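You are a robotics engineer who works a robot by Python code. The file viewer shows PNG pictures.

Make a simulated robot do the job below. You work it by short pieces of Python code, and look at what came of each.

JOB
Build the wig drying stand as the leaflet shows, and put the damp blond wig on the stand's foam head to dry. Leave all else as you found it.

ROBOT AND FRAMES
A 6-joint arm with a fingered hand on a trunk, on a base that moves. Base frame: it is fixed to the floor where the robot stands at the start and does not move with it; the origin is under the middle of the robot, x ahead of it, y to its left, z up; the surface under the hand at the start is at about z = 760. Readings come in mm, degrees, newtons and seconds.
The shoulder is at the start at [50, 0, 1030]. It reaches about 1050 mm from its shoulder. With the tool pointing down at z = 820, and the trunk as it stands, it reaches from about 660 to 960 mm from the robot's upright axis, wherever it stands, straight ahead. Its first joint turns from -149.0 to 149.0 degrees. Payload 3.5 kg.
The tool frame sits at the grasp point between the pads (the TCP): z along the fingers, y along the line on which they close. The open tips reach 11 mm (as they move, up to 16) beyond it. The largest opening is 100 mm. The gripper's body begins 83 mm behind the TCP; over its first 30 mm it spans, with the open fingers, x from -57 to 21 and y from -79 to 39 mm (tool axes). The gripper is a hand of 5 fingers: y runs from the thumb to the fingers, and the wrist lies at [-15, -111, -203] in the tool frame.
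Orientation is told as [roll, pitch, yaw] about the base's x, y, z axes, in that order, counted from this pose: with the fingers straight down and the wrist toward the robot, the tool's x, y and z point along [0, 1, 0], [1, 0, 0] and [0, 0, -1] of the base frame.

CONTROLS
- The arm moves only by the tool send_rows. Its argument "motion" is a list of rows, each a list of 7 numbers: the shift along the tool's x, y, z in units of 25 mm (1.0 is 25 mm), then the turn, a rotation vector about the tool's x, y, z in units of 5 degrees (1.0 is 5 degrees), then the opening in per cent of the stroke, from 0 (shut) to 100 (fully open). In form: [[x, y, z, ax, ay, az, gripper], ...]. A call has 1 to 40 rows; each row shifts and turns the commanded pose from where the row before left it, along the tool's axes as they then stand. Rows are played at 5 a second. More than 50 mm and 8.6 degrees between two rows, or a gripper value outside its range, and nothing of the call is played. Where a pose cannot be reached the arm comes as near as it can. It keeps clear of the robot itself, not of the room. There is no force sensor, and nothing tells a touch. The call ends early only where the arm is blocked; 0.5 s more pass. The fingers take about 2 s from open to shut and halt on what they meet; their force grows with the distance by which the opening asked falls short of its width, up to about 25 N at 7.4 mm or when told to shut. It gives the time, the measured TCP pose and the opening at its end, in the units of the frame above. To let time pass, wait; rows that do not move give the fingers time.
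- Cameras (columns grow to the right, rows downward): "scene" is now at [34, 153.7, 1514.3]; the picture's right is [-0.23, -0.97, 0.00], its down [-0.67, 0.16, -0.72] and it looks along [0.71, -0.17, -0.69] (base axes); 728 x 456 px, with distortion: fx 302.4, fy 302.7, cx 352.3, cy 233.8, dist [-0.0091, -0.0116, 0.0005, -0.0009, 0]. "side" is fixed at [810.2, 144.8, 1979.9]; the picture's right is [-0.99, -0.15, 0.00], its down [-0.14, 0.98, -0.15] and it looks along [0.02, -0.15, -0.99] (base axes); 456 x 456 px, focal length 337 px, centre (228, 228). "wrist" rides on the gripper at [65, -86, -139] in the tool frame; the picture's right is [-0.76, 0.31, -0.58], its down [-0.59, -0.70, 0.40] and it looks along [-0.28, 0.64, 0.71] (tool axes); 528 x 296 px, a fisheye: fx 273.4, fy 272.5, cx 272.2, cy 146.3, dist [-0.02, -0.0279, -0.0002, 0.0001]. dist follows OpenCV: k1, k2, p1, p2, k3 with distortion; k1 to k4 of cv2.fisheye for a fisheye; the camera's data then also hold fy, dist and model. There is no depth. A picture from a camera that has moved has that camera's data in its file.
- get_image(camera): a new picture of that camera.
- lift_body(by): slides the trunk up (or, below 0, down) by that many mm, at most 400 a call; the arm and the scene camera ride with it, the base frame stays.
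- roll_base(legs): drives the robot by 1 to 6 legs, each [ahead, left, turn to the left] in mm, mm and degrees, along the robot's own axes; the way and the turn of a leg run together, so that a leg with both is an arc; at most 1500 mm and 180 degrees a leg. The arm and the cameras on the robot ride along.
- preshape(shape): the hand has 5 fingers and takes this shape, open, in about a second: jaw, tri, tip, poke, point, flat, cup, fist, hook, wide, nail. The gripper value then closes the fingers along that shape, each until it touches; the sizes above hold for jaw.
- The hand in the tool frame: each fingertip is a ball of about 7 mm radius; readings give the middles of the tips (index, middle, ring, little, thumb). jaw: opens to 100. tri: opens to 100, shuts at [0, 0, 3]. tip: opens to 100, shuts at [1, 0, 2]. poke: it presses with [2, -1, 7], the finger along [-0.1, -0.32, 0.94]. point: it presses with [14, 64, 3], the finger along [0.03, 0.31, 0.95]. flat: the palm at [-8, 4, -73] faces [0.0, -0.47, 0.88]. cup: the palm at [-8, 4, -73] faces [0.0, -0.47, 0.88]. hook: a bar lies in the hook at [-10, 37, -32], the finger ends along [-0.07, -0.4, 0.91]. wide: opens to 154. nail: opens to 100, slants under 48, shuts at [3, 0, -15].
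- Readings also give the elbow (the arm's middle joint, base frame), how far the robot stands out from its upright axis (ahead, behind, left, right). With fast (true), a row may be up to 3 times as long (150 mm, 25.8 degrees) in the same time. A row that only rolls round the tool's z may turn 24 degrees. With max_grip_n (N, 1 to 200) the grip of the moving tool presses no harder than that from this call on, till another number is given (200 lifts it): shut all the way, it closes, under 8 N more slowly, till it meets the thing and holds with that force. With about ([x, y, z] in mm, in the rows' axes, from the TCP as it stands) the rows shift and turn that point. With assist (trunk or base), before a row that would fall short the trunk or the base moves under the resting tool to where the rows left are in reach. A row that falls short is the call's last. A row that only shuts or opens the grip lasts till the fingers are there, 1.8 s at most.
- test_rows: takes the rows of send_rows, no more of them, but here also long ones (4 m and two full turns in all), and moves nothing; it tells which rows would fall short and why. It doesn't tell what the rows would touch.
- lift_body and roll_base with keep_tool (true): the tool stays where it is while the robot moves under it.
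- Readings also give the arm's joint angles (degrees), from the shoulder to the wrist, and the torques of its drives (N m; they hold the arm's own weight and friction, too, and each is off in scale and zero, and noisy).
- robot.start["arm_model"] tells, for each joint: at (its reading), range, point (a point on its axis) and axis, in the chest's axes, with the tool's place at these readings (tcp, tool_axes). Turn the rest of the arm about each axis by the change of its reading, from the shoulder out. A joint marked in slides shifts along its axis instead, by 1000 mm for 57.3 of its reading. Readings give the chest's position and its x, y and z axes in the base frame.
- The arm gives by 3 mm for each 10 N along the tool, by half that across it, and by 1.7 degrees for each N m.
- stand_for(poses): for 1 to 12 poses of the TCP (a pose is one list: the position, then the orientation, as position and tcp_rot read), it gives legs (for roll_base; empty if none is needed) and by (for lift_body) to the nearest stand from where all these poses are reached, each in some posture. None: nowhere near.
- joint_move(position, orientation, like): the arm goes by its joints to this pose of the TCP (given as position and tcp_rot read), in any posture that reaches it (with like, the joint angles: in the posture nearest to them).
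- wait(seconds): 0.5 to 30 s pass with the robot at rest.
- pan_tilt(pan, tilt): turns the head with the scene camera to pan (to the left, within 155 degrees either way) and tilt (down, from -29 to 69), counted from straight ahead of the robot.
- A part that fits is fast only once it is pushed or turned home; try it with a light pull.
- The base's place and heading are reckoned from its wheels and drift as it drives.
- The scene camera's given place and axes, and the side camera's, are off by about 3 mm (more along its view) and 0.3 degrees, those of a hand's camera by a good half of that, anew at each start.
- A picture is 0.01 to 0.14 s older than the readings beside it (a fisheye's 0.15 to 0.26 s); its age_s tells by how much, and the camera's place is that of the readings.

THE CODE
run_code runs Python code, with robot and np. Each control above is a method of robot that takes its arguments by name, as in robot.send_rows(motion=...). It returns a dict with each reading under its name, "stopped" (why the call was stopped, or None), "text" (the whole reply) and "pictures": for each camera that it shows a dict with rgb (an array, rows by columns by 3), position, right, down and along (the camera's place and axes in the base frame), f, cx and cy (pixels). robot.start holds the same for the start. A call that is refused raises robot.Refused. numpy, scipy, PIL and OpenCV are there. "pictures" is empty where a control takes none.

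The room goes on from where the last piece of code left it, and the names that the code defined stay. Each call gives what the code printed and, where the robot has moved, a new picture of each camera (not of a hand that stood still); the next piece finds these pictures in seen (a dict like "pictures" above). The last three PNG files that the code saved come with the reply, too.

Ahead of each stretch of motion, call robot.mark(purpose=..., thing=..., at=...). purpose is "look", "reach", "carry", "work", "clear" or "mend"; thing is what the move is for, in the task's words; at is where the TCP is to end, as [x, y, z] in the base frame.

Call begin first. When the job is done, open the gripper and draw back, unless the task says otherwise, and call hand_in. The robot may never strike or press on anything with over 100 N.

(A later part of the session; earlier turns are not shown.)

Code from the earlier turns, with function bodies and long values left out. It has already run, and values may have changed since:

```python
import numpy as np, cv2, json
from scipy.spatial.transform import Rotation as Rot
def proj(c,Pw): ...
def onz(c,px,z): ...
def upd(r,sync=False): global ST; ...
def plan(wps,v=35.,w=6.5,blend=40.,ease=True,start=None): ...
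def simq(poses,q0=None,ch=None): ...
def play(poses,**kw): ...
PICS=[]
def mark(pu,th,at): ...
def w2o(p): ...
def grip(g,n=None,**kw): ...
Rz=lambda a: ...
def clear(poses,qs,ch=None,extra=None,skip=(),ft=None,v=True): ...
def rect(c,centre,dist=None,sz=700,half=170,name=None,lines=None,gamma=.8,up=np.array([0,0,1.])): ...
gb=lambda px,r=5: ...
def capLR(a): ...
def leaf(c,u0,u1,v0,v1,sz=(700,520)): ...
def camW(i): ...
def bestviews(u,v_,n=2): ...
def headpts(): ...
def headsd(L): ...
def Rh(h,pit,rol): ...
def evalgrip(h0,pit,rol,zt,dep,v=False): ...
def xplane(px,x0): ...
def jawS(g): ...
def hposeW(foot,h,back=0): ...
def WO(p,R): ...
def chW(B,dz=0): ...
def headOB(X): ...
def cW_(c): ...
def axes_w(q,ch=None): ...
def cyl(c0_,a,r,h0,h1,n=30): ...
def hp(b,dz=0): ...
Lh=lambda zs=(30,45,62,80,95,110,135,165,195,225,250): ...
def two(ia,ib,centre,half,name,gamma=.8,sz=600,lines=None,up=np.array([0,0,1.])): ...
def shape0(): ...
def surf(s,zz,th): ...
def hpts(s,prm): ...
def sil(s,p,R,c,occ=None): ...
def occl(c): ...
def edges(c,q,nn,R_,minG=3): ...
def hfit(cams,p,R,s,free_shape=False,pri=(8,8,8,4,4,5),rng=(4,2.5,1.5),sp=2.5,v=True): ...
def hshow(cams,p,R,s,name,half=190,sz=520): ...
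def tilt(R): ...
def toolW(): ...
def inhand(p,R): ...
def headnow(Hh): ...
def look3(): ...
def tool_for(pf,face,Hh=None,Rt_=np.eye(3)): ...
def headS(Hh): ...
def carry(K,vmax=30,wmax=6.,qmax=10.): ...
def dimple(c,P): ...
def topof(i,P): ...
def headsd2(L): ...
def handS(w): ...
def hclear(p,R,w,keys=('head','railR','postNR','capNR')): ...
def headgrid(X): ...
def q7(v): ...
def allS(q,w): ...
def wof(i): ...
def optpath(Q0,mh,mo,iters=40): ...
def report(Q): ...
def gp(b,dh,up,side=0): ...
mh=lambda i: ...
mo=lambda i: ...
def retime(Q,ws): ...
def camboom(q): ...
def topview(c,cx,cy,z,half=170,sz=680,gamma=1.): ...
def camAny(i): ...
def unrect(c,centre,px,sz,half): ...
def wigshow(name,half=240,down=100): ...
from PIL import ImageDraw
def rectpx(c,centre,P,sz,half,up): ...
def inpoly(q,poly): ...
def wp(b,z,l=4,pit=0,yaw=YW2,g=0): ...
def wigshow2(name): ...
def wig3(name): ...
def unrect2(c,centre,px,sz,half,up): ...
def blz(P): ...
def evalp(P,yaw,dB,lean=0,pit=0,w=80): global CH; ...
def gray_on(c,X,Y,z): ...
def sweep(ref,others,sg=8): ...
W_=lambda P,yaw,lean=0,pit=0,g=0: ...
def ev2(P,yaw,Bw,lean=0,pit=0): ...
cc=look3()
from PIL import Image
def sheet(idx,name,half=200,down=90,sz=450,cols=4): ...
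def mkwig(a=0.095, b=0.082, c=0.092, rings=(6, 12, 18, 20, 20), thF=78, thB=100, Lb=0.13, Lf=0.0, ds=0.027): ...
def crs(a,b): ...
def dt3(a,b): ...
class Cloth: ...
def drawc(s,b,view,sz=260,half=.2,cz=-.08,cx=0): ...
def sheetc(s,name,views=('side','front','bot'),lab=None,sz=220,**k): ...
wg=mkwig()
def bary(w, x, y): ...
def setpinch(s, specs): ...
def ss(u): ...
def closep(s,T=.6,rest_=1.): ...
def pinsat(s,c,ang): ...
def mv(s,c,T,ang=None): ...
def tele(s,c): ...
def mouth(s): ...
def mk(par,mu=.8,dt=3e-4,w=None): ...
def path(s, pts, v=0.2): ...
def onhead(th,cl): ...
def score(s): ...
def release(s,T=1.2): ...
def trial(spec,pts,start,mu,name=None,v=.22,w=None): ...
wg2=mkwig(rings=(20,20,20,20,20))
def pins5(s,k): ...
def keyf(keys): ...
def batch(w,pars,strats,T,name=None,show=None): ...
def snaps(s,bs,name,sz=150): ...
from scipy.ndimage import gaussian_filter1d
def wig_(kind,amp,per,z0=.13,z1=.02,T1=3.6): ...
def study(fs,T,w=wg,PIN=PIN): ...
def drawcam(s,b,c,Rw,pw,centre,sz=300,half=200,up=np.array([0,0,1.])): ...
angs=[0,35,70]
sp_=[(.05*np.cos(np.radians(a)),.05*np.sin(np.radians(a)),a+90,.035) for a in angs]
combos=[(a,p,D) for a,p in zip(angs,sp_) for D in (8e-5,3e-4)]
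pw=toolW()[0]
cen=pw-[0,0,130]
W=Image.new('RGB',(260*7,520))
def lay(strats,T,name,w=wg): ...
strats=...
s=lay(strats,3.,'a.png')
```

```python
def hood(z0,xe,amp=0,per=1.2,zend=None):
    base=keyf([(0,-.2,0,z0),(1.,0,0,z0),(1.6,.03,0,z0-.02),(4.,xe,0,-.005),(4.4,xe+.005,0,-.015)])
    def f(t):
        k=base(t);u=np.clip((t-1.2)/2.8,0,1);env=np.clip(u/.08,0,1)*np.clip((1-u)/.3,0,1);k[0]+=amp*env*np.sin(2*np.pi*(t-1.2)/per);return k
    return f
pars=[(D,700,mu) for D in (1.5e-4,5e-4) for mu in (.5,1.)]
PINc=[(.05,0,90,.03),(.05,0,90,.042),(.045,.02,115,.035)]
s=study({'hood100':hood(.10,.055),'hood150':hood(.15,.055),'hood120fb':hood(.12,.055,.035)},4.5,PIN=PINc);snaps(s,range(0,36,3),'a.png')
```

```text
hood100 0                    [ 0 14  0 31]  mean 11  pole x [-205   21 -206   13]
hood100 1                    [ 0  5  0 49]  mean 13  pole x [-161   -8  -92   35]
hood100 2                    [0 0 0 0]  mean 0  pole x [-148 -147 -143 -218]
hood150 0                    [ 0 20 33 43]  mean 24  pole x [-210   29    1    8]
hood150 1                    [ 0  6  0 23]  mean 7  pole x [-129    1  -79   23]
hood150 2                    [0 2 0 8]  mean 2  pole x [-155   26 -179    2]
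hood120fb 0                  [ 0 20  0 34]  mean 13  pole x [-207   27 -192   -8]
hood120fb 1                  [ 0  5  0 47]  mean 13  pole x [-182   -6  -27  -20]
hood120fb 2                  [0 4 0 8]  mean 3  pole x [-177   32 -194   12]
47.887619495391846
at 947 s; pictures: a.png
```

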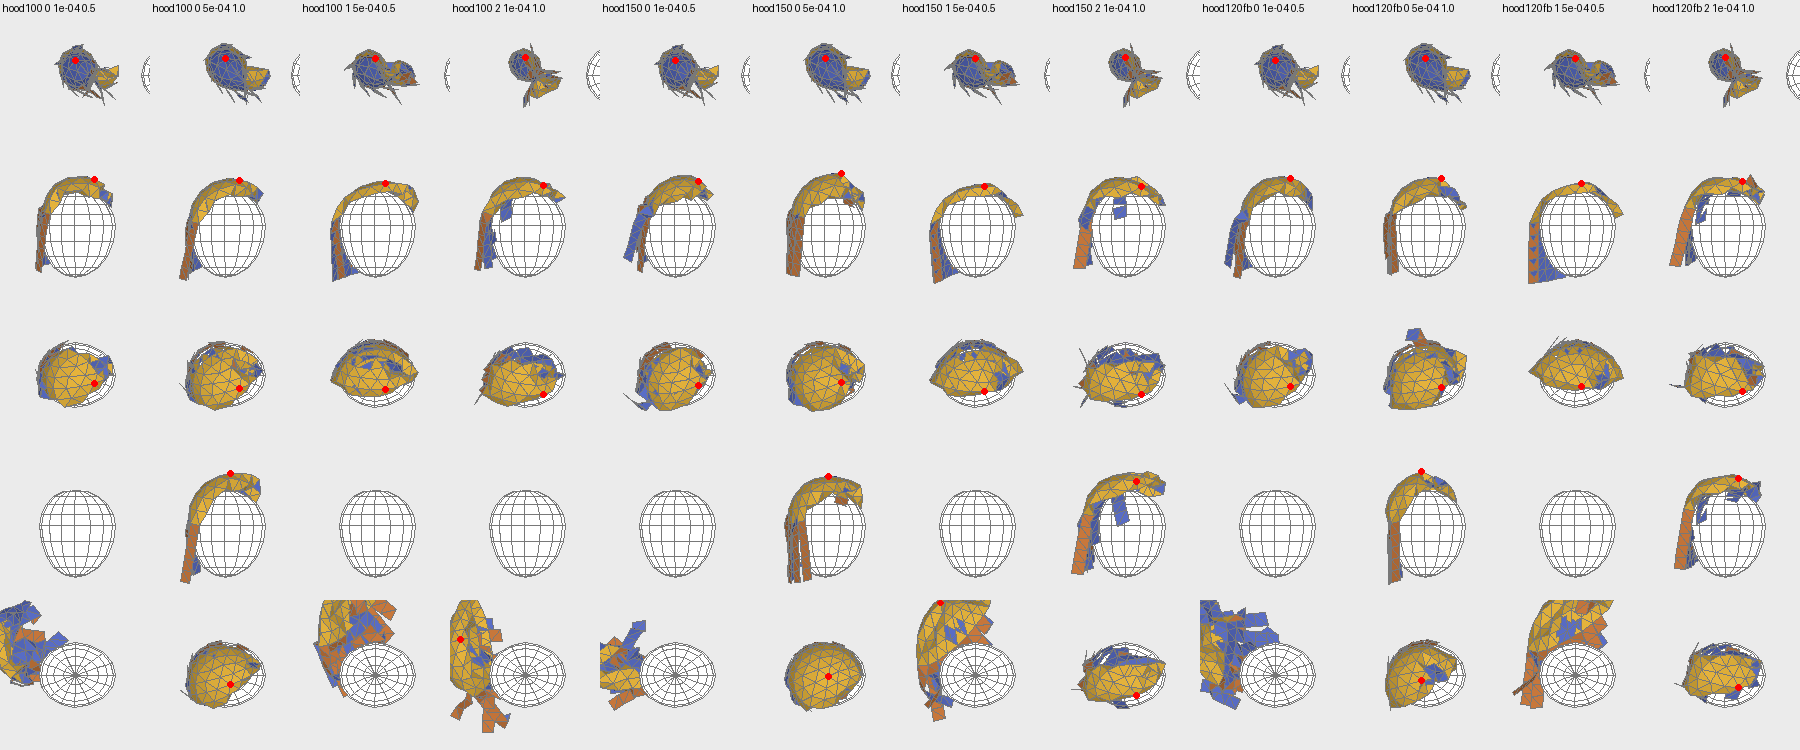

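```python
pars=[(D,700,mu) for D in (1e-4,4e-4) for mu in (.5,1.)]
PINs=[(0,0,0,.013),(-.02,0,0,.013),(0,0,90,.013),(-.02,0,90,.013),(-.02,.012,90,.013)]
s=study({'none':wig_('',0,1,T1=2.4),'fb35':wig_('fb',.035,1.2,T1=2.4)},4.1,PIN=PINs);snaps(s,list(range(0,20,4))+list(range(3,20,4)),'a.png')
```

```text
none 0                       [ 98  82 100  98]  mean 94  pole x [-46 -17   4 -53]
none 1                       [100 100 100 100]  mean 100  pole x [25 28 25 28]
none 2                       [100  13 100  95]  mean 77  pole x [ 0 -8  0 -3]
none 3                       [100  34 100 100]  mean 83  pole x [21 22 21 23]
none 4                       [100  98 100 100]  mean 99  pole x [23 26 23 27]
fb35 0                       [100  48 100  57]  mean 76  pole x [-53 -14   3 -75]
fb35 1                       [100 100 100 100]  mean 100  pole x [25 28 25 27]
fb35 2                       [100 100 100  95]  mean 98  pole x [  0 -77   0  -5]
fb35 3                       [100 100 100 100]  mean 100  pole x [21 22 20 23]
fb35 4                       [100 100 100 100]  mean 100  pole x [23 27 23 27]
57.247411489486694
at 947 s; pictures: a.png
```

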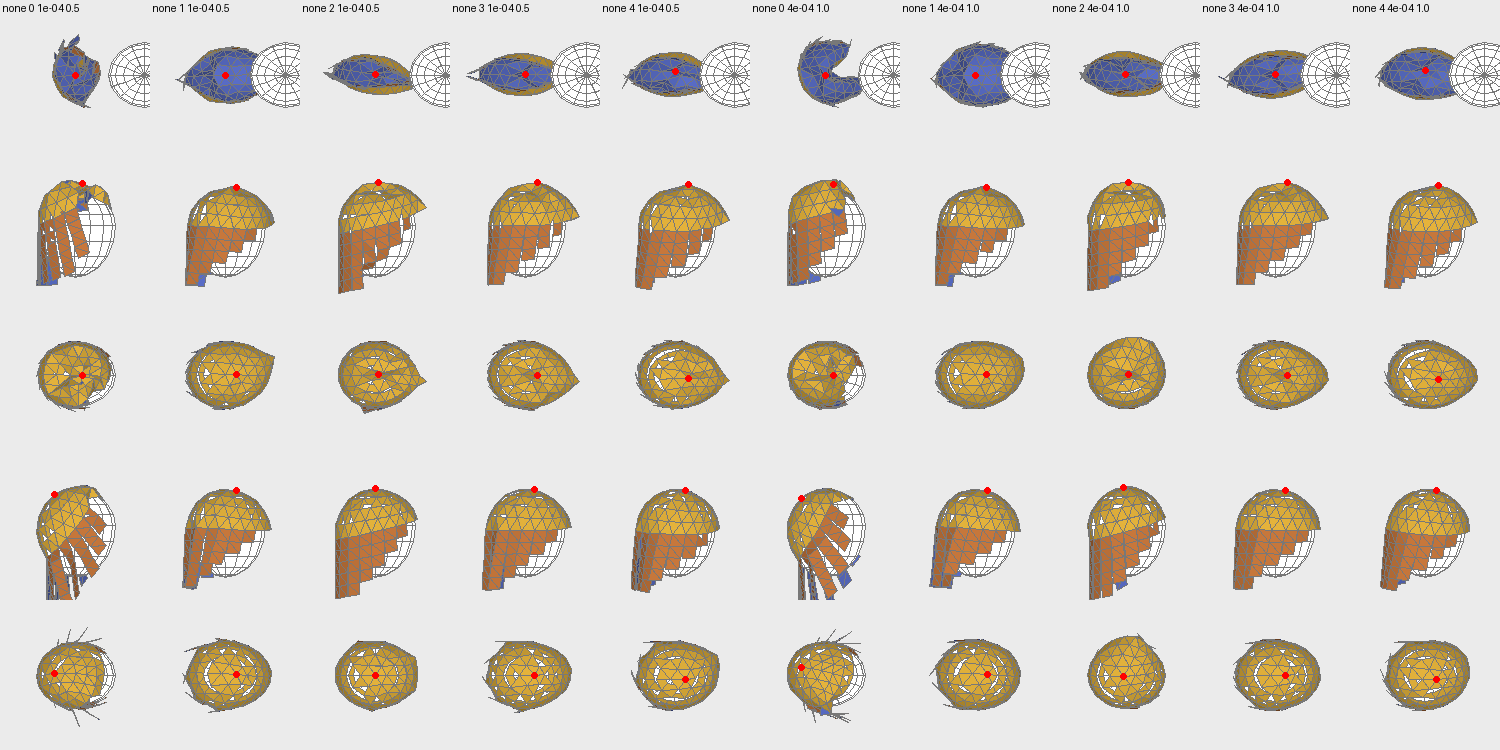

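```python
s=study({'none':wig_('',0,1,T1=2.4),'fb35':wig_('fb',.035,1.2,T1=2.4)},4.1,PIN=PINs,w=wg2);snaps(s,list(range(0,20,4))+list(range(3,20,4)),'c.png')
```

```text
none 0                       [  0  33 100 100]  mean 58  pole x [-142   21    0   -8]
none 1                       [100 100 100 100]  mean 100  pole x [26 27 23 26]
none 2                       [ 32  13 100 100]  mean 61  pole x [ -5 -25  -3   0]
none 3                       [100  98 100  97]  mean 98  pole x [24 23 21 23]
none 4                       [100 100 100  99]  mean 99  pole x [25 26 21 25]
fb35 0                       [ 67   0 100 100]  mean 66  pole x [ -57 -149   -1   -6]
fb35 1                       [100 100 100 100]  mean 100  pole x [26 27 22 27]
fb35 2                       [ 93  20 100 100]  mean 78  pole x [-19 -89  -3  -1]
fb35 3                       [100  39 100  99]  mean 84  pole x [24  9 21 24]
fb35 4                       [100 100 100 100]  mean 100  pole x [24 25 21 25]
73.18502140045166
at 947 s; pictures: c.png
```

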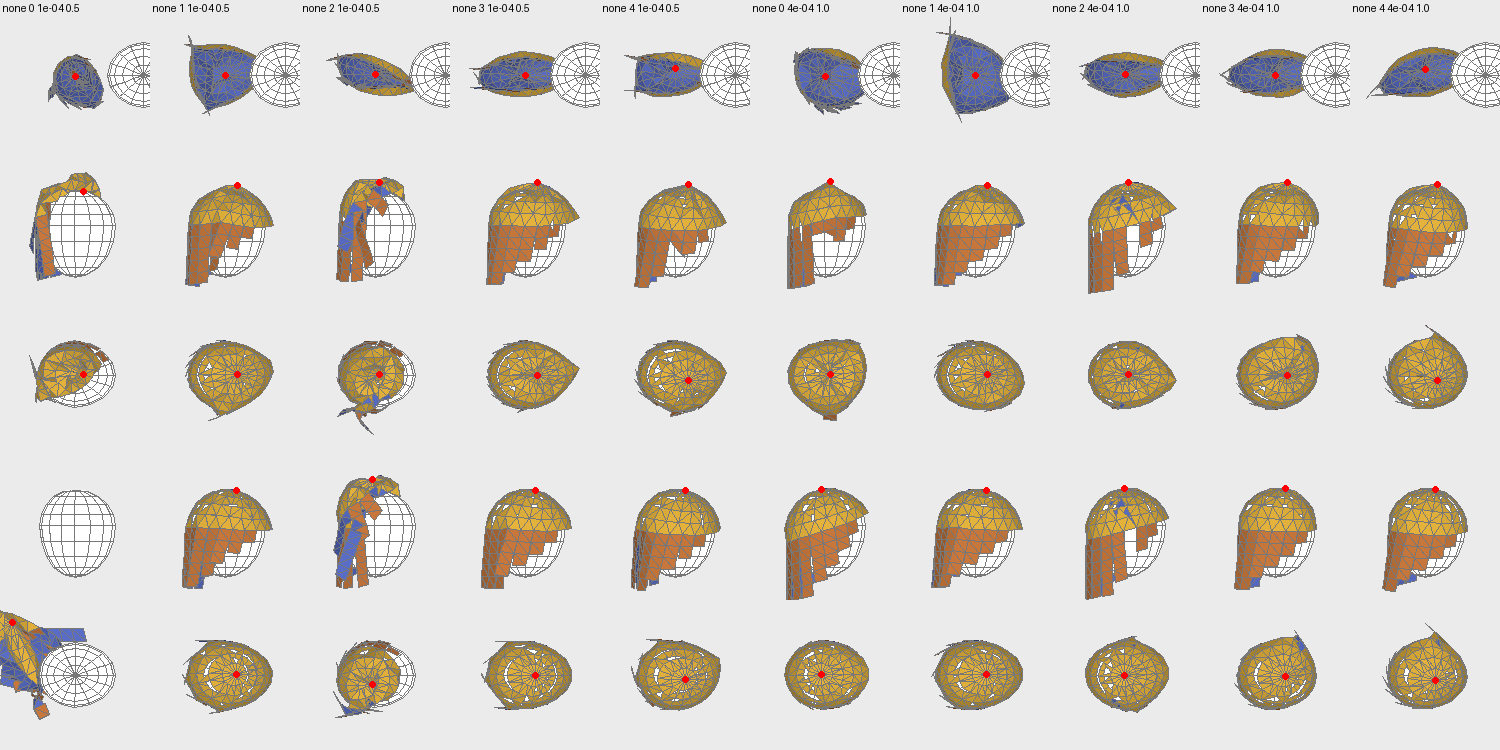

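```python
for P,y in [((950,-410,1120),60),((950,-410,1120),80),((900,-405,950),80),((860,-400,845),80),((860,-400,780),80),((860,-400,780),40)]:
    print(P,y,evalp(P,y,(0,0)))
```

```text
(950, -410, 1120) 60 ([-11, 100, 0, 9, 28, -76, -50], 38, 92, {})
(950, -410, 1120) 80 ([-9, 100, 0, 11, 35, -86, -69], 29, 72, {})
(900, -405, 950) 80 ([-11, 85, 0, 8, 36, -74, -76], 41, 88, {})
(860, -400, 845) 80 ([-12, 75, 0, 7, 38, -65, -82], 37, 98, {})
(860, -400, 780) 80 ([-12, 69, 0, 8, 40, -60, -86], 31, 104, {})
(860, -400, 780) 40 ([-17, 67, 0, 5, 25, -34, -40], 29, 136, {})
at 947 s; pictures: none, as the robot has not moved
```

```python
poses=plan([W_((950,-405,1105),75)],v=30,w=6)
qs,er=simq(poses);print(len(poses),er.max(0) if er.ndim>1 else er.max(),min(camboom(q) for q in qs));clear(poses,qs)
mark('mend','wig: lay it down to grip it at the crown',w2o(np.array([860,-395,850.])))
r=play(poses)
cc=look3();wigshow('a.png',half=240,down=150)
```

```text
13 5.622351516388363e-13 79
clear {}
t 951.0 stop None pos [ 969.5 -351.7 1106.3] rot [0.0, -0.2, 79.2] w 11.1 | err [-0.2  0.7  1.3] [ 0.2 -0.  -0.2] q [-9.8, 98.6, 0.0, 10.7, 33.6, -82.3, -64.7] base [274.1, -633.7, 4.3] chz 1208.7
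at 951 s; pictures: scene, wrist, side, a.png
```

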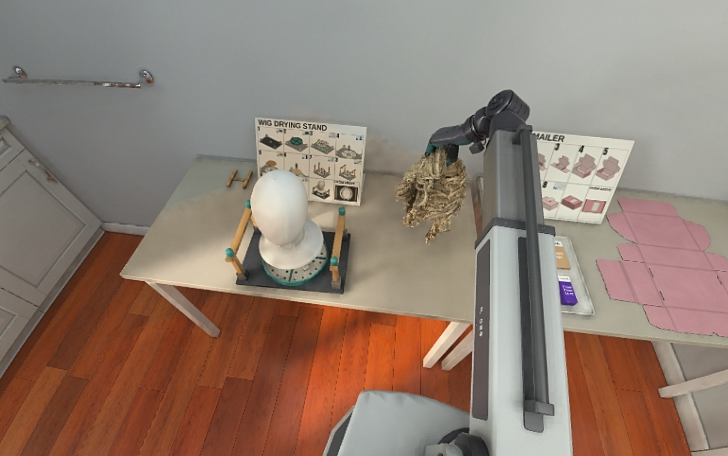

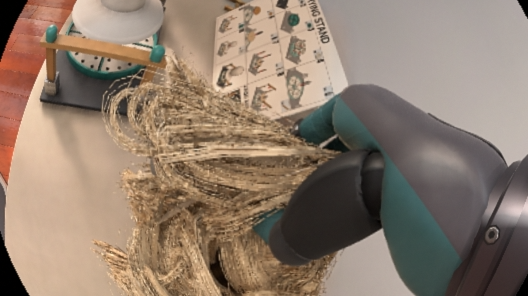

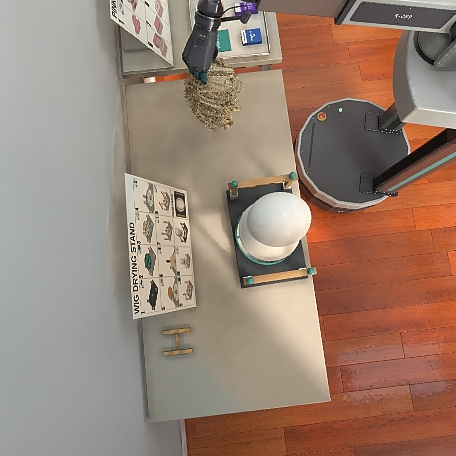

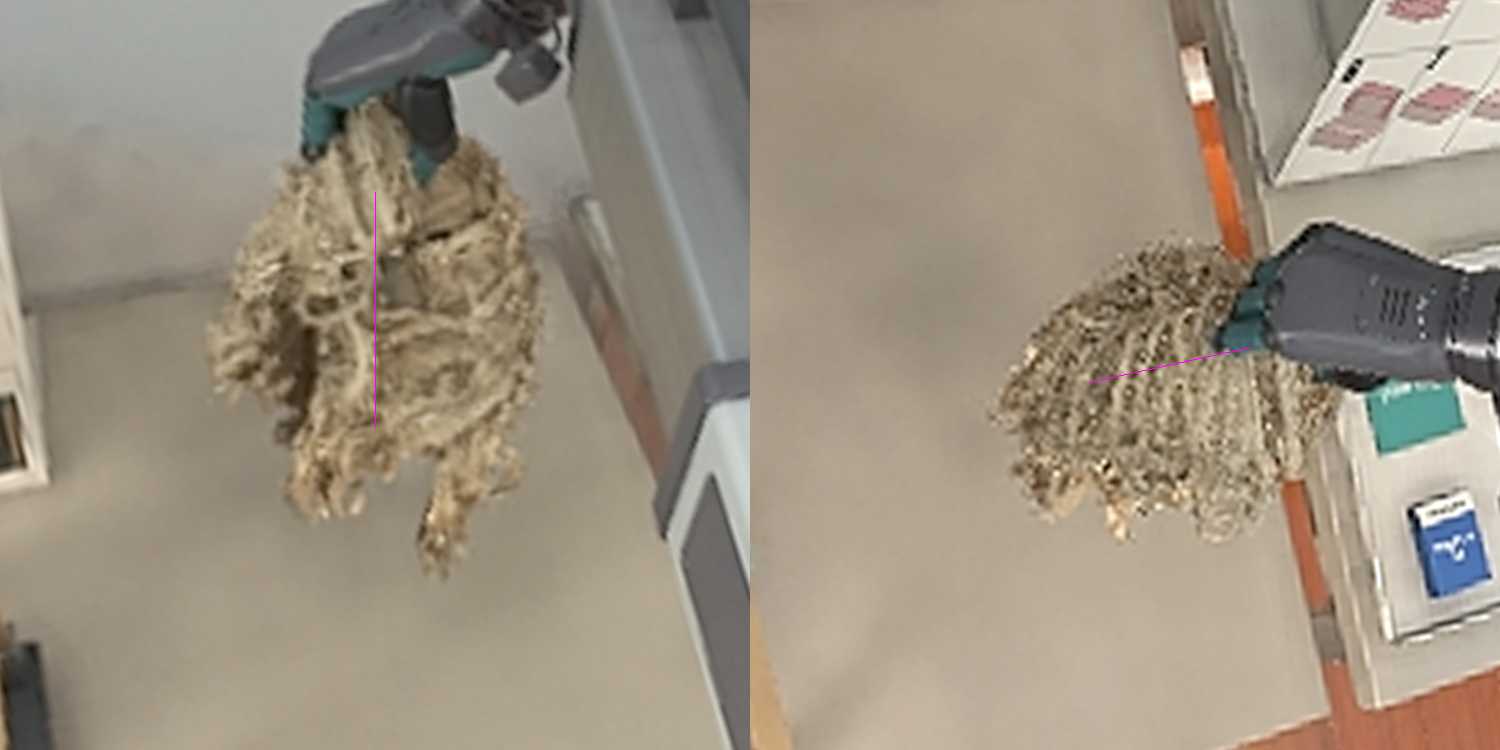

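```python
def sidestate(pars,w=wg):
    s=Cloth(w,[p[0] for p in pars],[p[2] for p in pars],ke=700)
    s.X=np.einsum('ij,jnb->inb',Rot.from_euler('x',90,degrees=True).as_matrix().astype(np.float32),s.X);s.X[2]+=.105;s.floor=0;s.anc=s.X.copy();s.run(1.)
    pts=[(su*.042+.0,sg*(.058+sv)) for sg in (1,-1) for su,sv in [(1,.008),(1,-.014),(-1,.005),(-1,-.005)]]
    s.Wp=np.repeat(np.array([bary(w,*q) for q in pts],np.float32)[:,:,None],s.B,2);P0=np.einsum('pnb,knb->kpb',s.Wp,s.X)
    P1=P0.copy();P1[:2]=np.tile((P0[:2,:4]+P0[:2,4:])/2,(1,2,1));P1[2,:4]=.005;P1[2,4:]=.001
    s.run(.4,lambda u:(s.Wp,P0+(P1-P0)*ss(u),1));c=P1.mean(1,keepdims=True);ax=P1[:,[0,1]].mean(1)-P1[:,[2,3]].mean(1);ax[2]=0;ax/=np.sqrt(dt3(ax,ax))
    P2=P1-ax[:,None]*dt3(P1-c,ax[:,None])*np.array([.8]*4+[.93]*4)[None,:,None];P2=P2.astype(np.float32);s.run(.6,lambda u:(s.Wp,P1+(P2-P1)*ss(u),1))
    s.c=c.astype(float);s.rel=P2-c;s.ang=np.zeros(s.B);s.hd=np.degrees(np.arctan2(ax[1],ax[0]));cc_=s.c[:,0].T+[0,0,.34];mv(s,cc_,1.2);mv(s,cc_,.6);return s
pars=[(D,700,mu) for D in (1.5e-4,5e-4,1e-3) for mu in (.7,)]
s=sidestate(pars*4);print(s.hd[:3],np.round(1000*(s.c[2,0]-s.X[2].min(0)))[:3])
pw=toolW()[0];cen=pw-[0,0,150];W=Image.new('RGB',(360*4,720))
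for k in (0,1):
    up=np.array([1.,0,0]) if k else np.array([0,0,1.])
    W.paste(rect(cc[k],cen,sz=360,half=220,up=up),(0,360*k))
    for b in range(3):W.paste(drawcam(s,b,cc[k],Rz(75-s.hd[b]),pw,cen,sz=360,half=220,up=up),(360*(b+1),360*k))
W.save('a.png');sS=s;XS=s.X.copy()
```

```text
[-12.6 -12.  -12.6] [234. 221. 233.]
at 951 s; pictures: a.png
```

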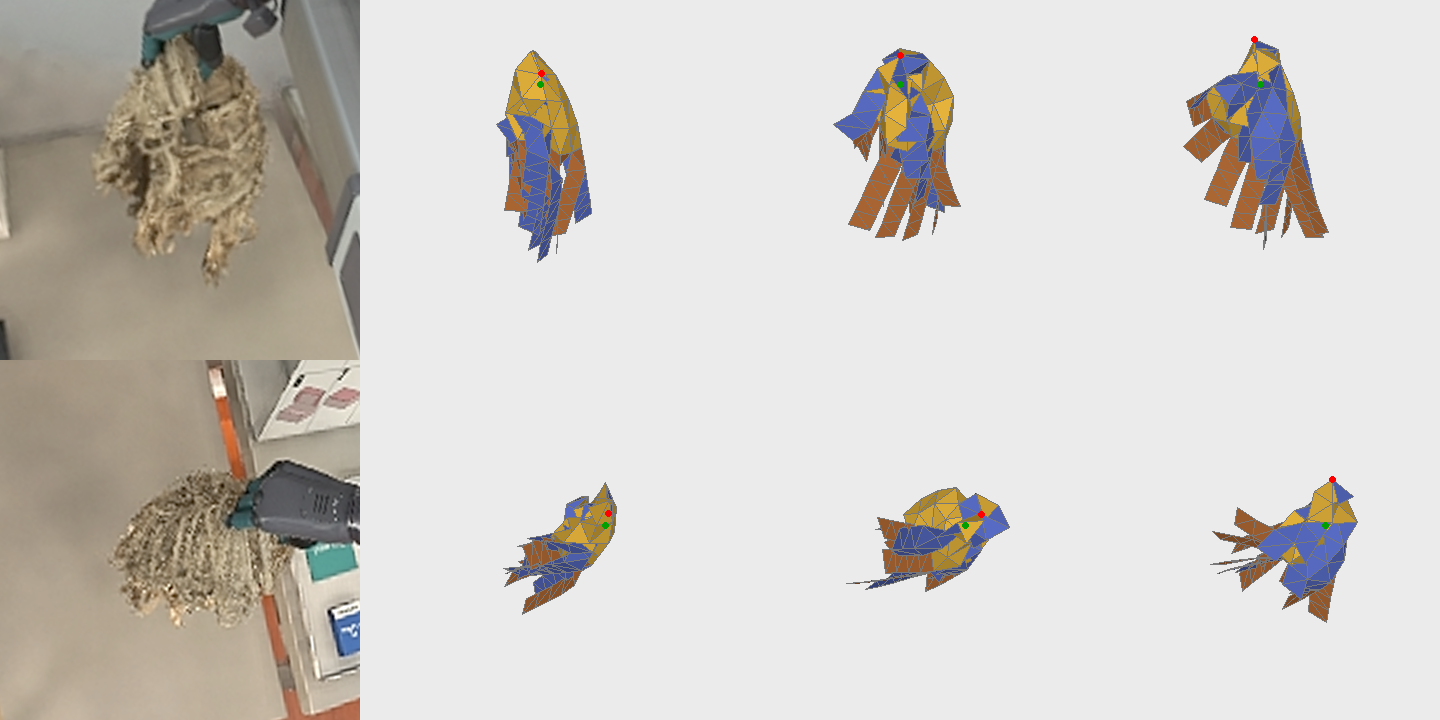

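```python
poses=plan([W_((945,-405,1050),75),W_((860,-380,930),75),W_((835,-375,880),75),W_((850,-380,842),75)],v=20,w=6,blend=25)
qs,er=simq(poses);print(len(poses),er.max(),min(camboom(q) for q in qs));clear(poses,qs)
r=play(poses)
cc=look3();wigshow('a.png',half=240,down=40)
```

```text
17 1.0779647891046482e-11 79
clear {}
t 958.2 stop None pos [ 866.9 -335.9  841.5] rot [0.0, -0.1, 79.3] w 11.1 | err [-1.1 -0.7 -0.5] [ 0.1 -0.  -0.1] q [-14.0, 73.8, 0.0, 6.3, 37.7, -59.7, -76.2] base [274.1, -633.7, 4.3] chz 1208.7
at 958 s; pictures: scene, wrist, side, a.png
```

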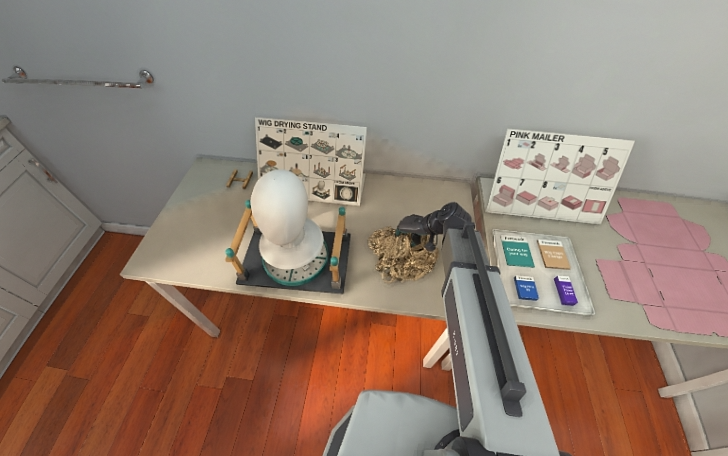

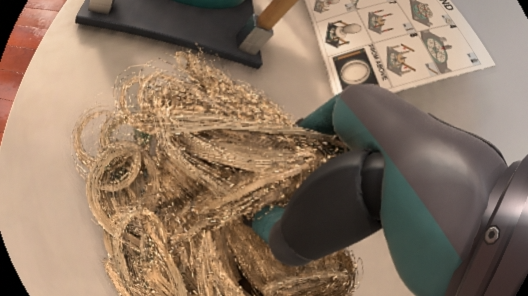

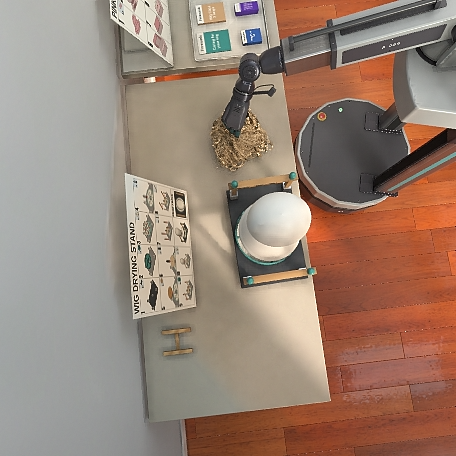

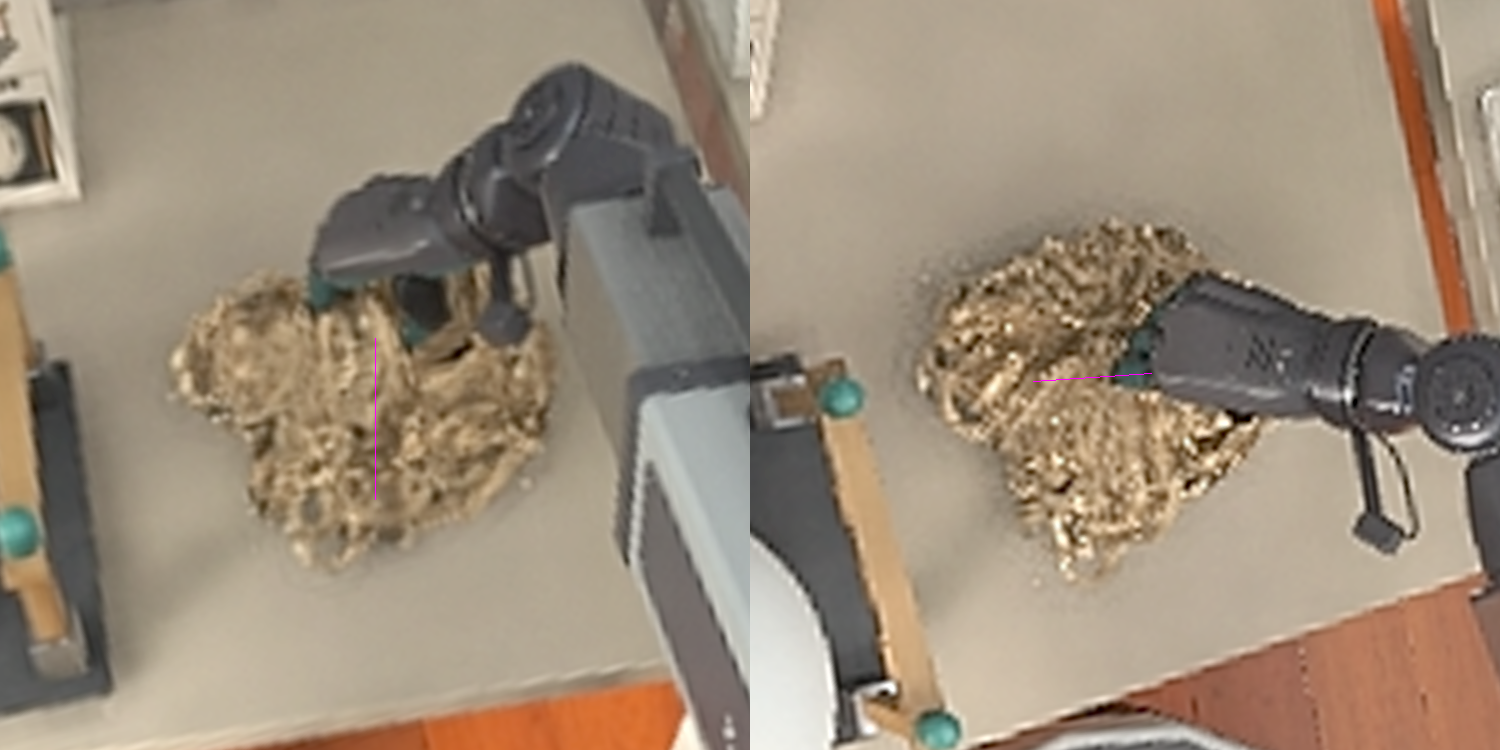

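```python
mark('clear','wig',w2o(np.array([880,-440,960.])))
r=grip(45);r=robot.wait(seconds=1.0);upd(r);print(r['fingertips'])
poses=plan([W_((852,-385,900),75,g=45),W_((885,-440,965),75,g=35)],v=30,w=6,blend=25)
r=play(poses)
cc=look3()
W=Image.new('RGB',(1500,750));W.paste(rect(cc[0],np.array([850,-370,810.]),sz=750,half=200),(0,0));W.paste(topview(cc[1],850,-370,820,half=200,sz=750),(750,0));W.save('a.png')
Image.fromarray(cc[2]['rgb']).resize((1320,740),Image.BICUBIC).save('c.png')
```

```text
t 959.3 stop None pos [ 866.8 -335.9  841.6] rot [0.0, -0.1, 79.3] w 70.1 | err [-1.2 -0.7 -0.4] [ 0.1 -0.  -0.1] q [-14.0, 73.9, 0.0, 6.3, 37.7, -59.7, -76.2] base [274.1, -633.7, 4.3] chz 1208.7
tips [[6.4, 41.2, 4.1], [-11.2, 42.1, 4.3], [-27.6, 42.0, 1.3], [-43.1, 42.5, -14.4], [0.7, -43.5, 3.3]]
[[6.4, 41.2, 4.1], [-11.2, 42.1, 4.3], [-27.6, 42.0, 1.3], [-43.1, 42.5, -14.4], [0.7, -43.5, 3.3]]
t 962.2 stop None pos [ 908.  -391.1  966.3] rot [0.0, -0.2, 79.3] w 52.9 | err [0.4 1.3 1.3] [ 0.2 -0.  -0.1] q [-7.7, 86.2, 0.0, 6.5, 35.6, -73.3, -73.7] base [274.1, -633.7, 4.3] chz 1208.7
at 962 s; pictures: scene, wrist, side, a.png, c.png
```

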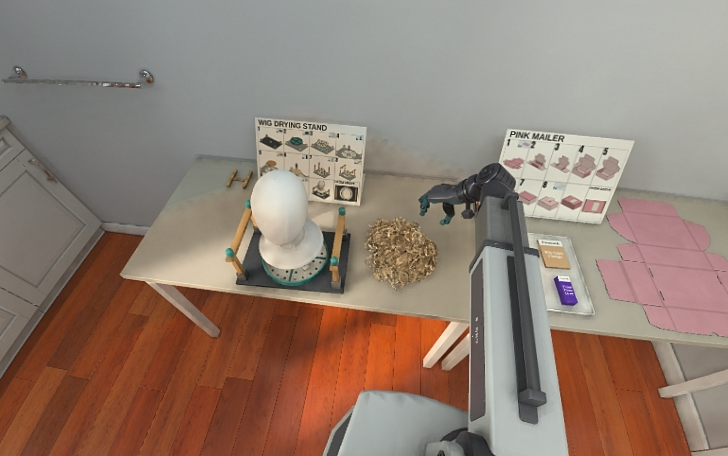

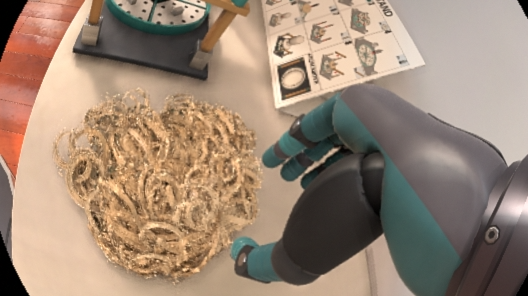

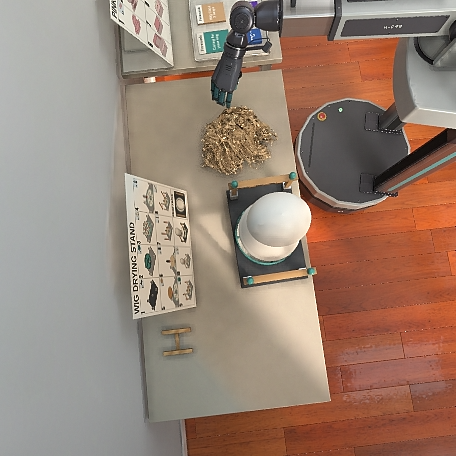

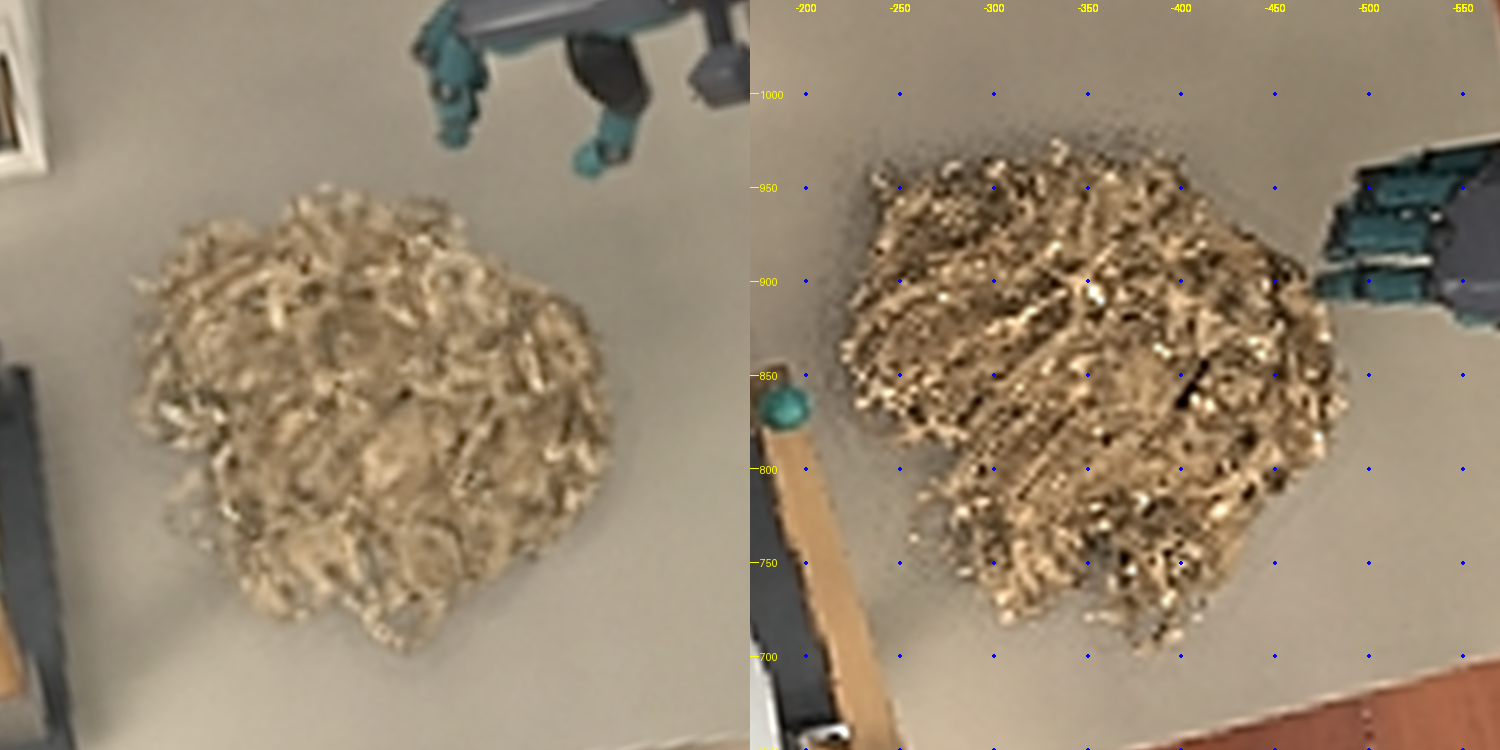

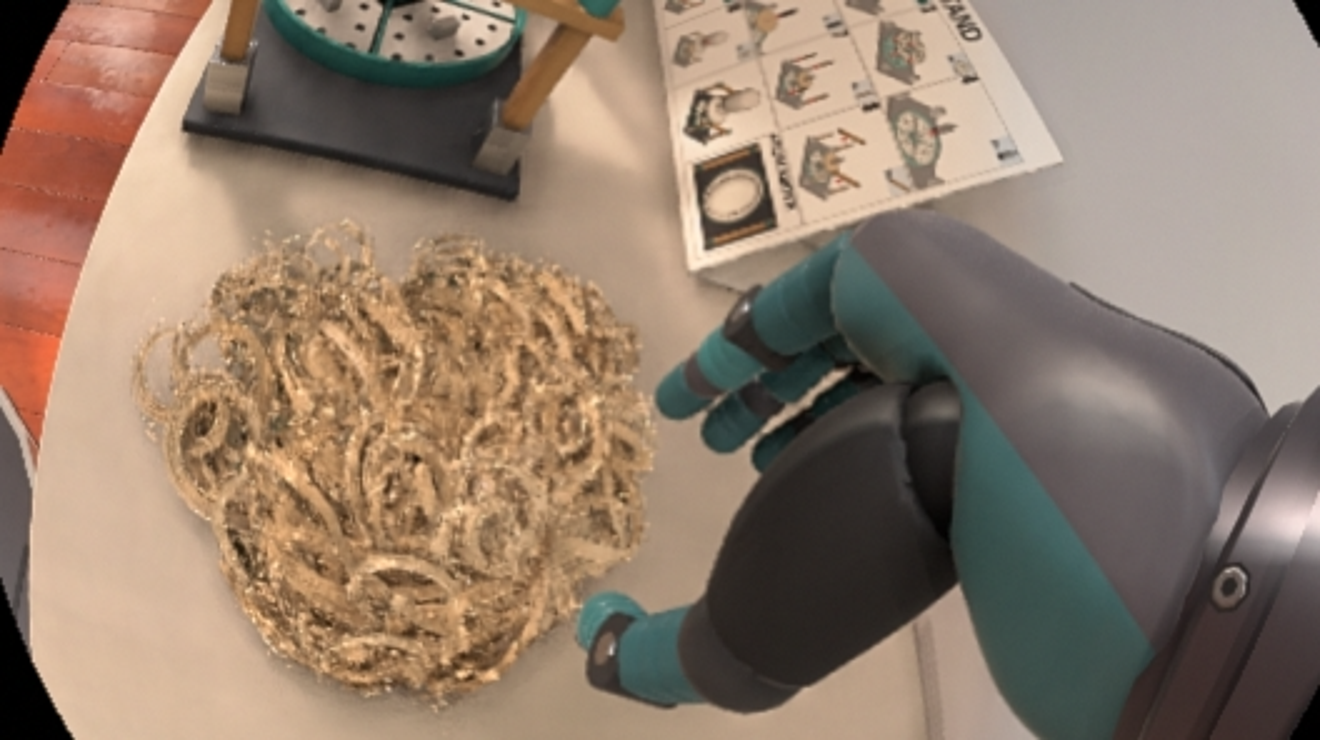

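```python
W=Image.new('RGB',(1800,900))
W.paste(topview(cc[2],850,-360,815,half=150,sz=900),(0,0));W.paste(topview(cc[1],850,-360,815,half=150,sz=900),(900,0));W.save('a.png')
print(cc[2]['position'],cc[0]['position'],cc[1]['position'])
```

```text
[ 799.8 -503.  1104.4] [ 254.5 -432.6 1680.1] [ 809.6  145.4 1978.2]
at 962 s; pictures: a.png
```

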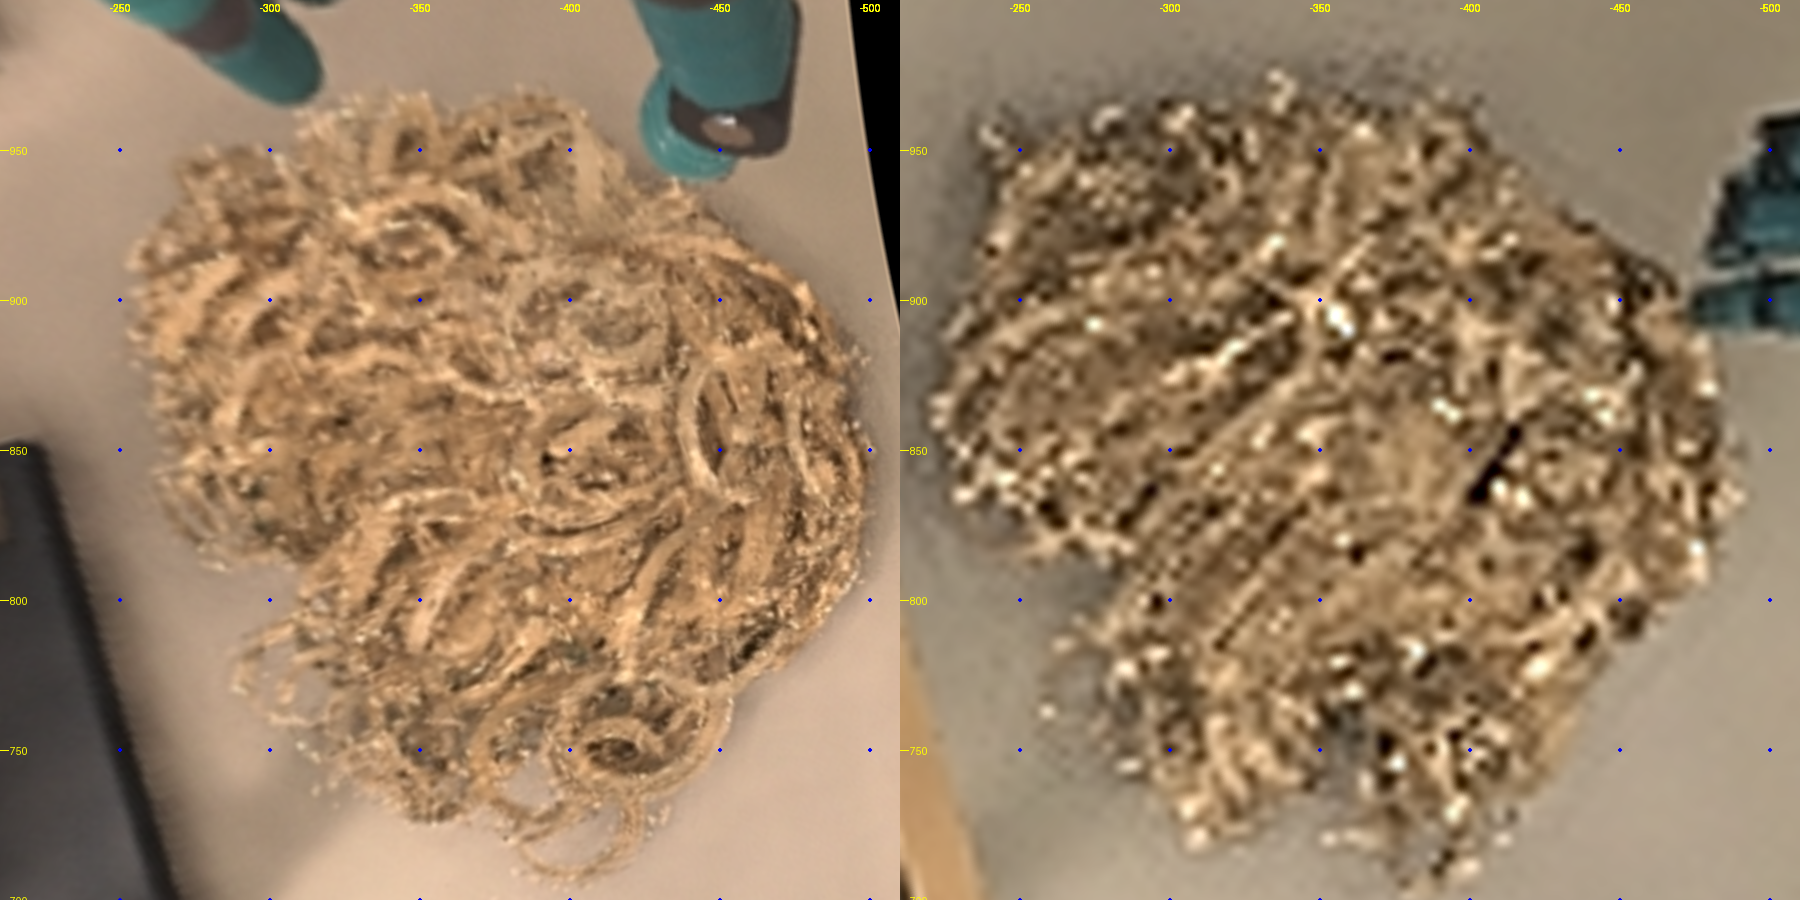

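```python
import scipy.ndimage as ndi
def hmap(cams,cx,cy,half=160,step=2.,zr=(762,900),sg=7,lo=1.,hi=7.):
    xs=np.arange(half,-half-1e-6,-step);Y,X=np.meshgrid(cy+xs,cx+xs);Z=np.arange(zr[0],zr[1],3.);S=[]
    G=[np.log(c['rgb'].astype(np.float32).mean(2)+10) for c in cams]
    for z in Z:
        P=np.stack([X,Y,np.full_like(X,z)],-1).reshape(-1,3);I=[]
        for c,g in zip(cams,G):
            q=proj(c,P).reshape(*X.shape,2).astype(np.float32);a=cv2.remap(g,q[...,0],q[...,1],cv2.INTER_LINEAR);I.append(ndi.gaussian_filter(a,lo)-ndi.gaussian_filter(a,hi))
        F=lambda v:ndi.gaussian_filter(v,sg);s_=0;n=0
        for i in range(len(I)):
            for j in range(i):s_=s_+F(I[i]*I[j])/np.sqrt(F(I[i]**2)*F(I[j]**2)+1e-7);n+=1
        S.append(s_/n)
    S=ndi.gaussian_filter1d(np.array(S),1,axis=0);return X,Y,Z[S.argmax(0)],S.max(0)
X_,Y_,Zm,Sm=hmap([cc[0],cc[2]],850,-360)
X_,Y_,Zm3,Sm3=hmap(cc,850,-360)
print('     ',' '.join(f'{y:7.0f}' for y in Y_[0,15:-10:10]))
for i in range(15,len(X_)-10,10):print(f'{X_[i,0]:5.0f}',' '.join((f'{Zm[i,j]:3.0f}' if Sm[i,j]>.45 else '  .')+'/'+(f'{Zm3[i,j]:3.0f}' if Sm3[i,j]>.33 else '.  ') for j in range(15,len(X_)-10,10)))
```

```text
         -230    -250    -270    -290    -310    -330    -350    -370    -390    -410    -430    -450    -470    -490
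  980   ./.     ./.     ./.     ./.     ./.     ./.     ./.     ./.     ./.     ./.     ./.     ./.     ./.     ./.  
  960 852/.     ./.     ./.     ./.   897/.     ./.     ./.     ./.     ./828   ./828   ./.     ./.     ./.     ./.  
  940   ./.     ./.     ./.     ./.   897/.     ./.     ./.     ./.     ./.     ./828   ./.     ./.     ./.     ./.  
  920   ./.     ./.     ./.   819/813 828/.     ./.     ./.     ./.     ./.     ./.     ./.     ./.     ./.     ./.  
  900   ./.     ./.     ./.   813/.   822/.     ./.     ./.     ./.     ./.     ./.     ./.     ./.     ./.     ./.  
  880   ./.     ./.     ./.     ./.     ./.     ./.     ./.     ./.     ./.     ./855   ./855   ./.     ./.     ./.  
  860   ./.     ./.     ./.     ./.     ./.     ./.     ./.     ./.     ./.     ./855   ./858   ./.     ./.     ./.  
  840   ./.     ./.     ./.     ./.     ./.     ./.     ./.     ./.     ./.     ./.     ./.     ./.     ./.     ./.  
  820   ./.     ./.   861/.     ./.     ./.     ./.     ./.     ./.     ./.     ./.     ./.     ./.     ./.     ./.  
  800 765/762   ./.     ./.     ./.     ./.     ./.     ./.     ./.     ./.     ./.     ./.     ./.     ./789   ./.  
  780 762/762 774/777   ./.     ./.     ./.     ./.     ./.     ./.     ./813   ./.     ./.     ./.   792/789   ./786
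  760 762/762 768/762 777/762   ./.     ./.     ./.     ./.     ./.     ./.     ./.     ./.     ./.     ./.   762/768
  740 762/762 762/762 780/762   ./.     ./.     ./.     ./.     ./.     ./.     ./.     ./795   ./792 762/768 768/768
  720 762/762 762/762 768/762 789/762 792/.   882/831   ./.     ./.     ./.     ./.     ./786 762/783 771/771   ./885
at 962 s; pictures: none, as the robot has not moved
```

```python
def sharp(im,k=1.0,sg=5):
    a=np.asarray(im).astype(np.float32);b=cv2.GaussianBlur(a,(0,0),sg);return Image.fromarray(np.clip((a+k*(a-b)-60)*1.35,0,255).astype(np.uint8))
W=Image.new('RGB',(1800,900))
W.paste(sharp(rect(cc[2],np.array([870,-400,840.]),sz=900,half=115,up=np.array([1.,0,0]),gamma=1)),(0,0))
p=PICS[377];import copy
c0=dict(p);ct=onz(c0,(190,175),840) if True else None
print(ct)
W.paste(sharp(rect(c0,np.array(ct),sz=900,half=115,up=np.array([1.,0,0]),gamma=1)),(900,0));W.save('a.png')
```

```text
[ 910.4 -264.5  840. ]
at 962 s; pictures: a.png
```

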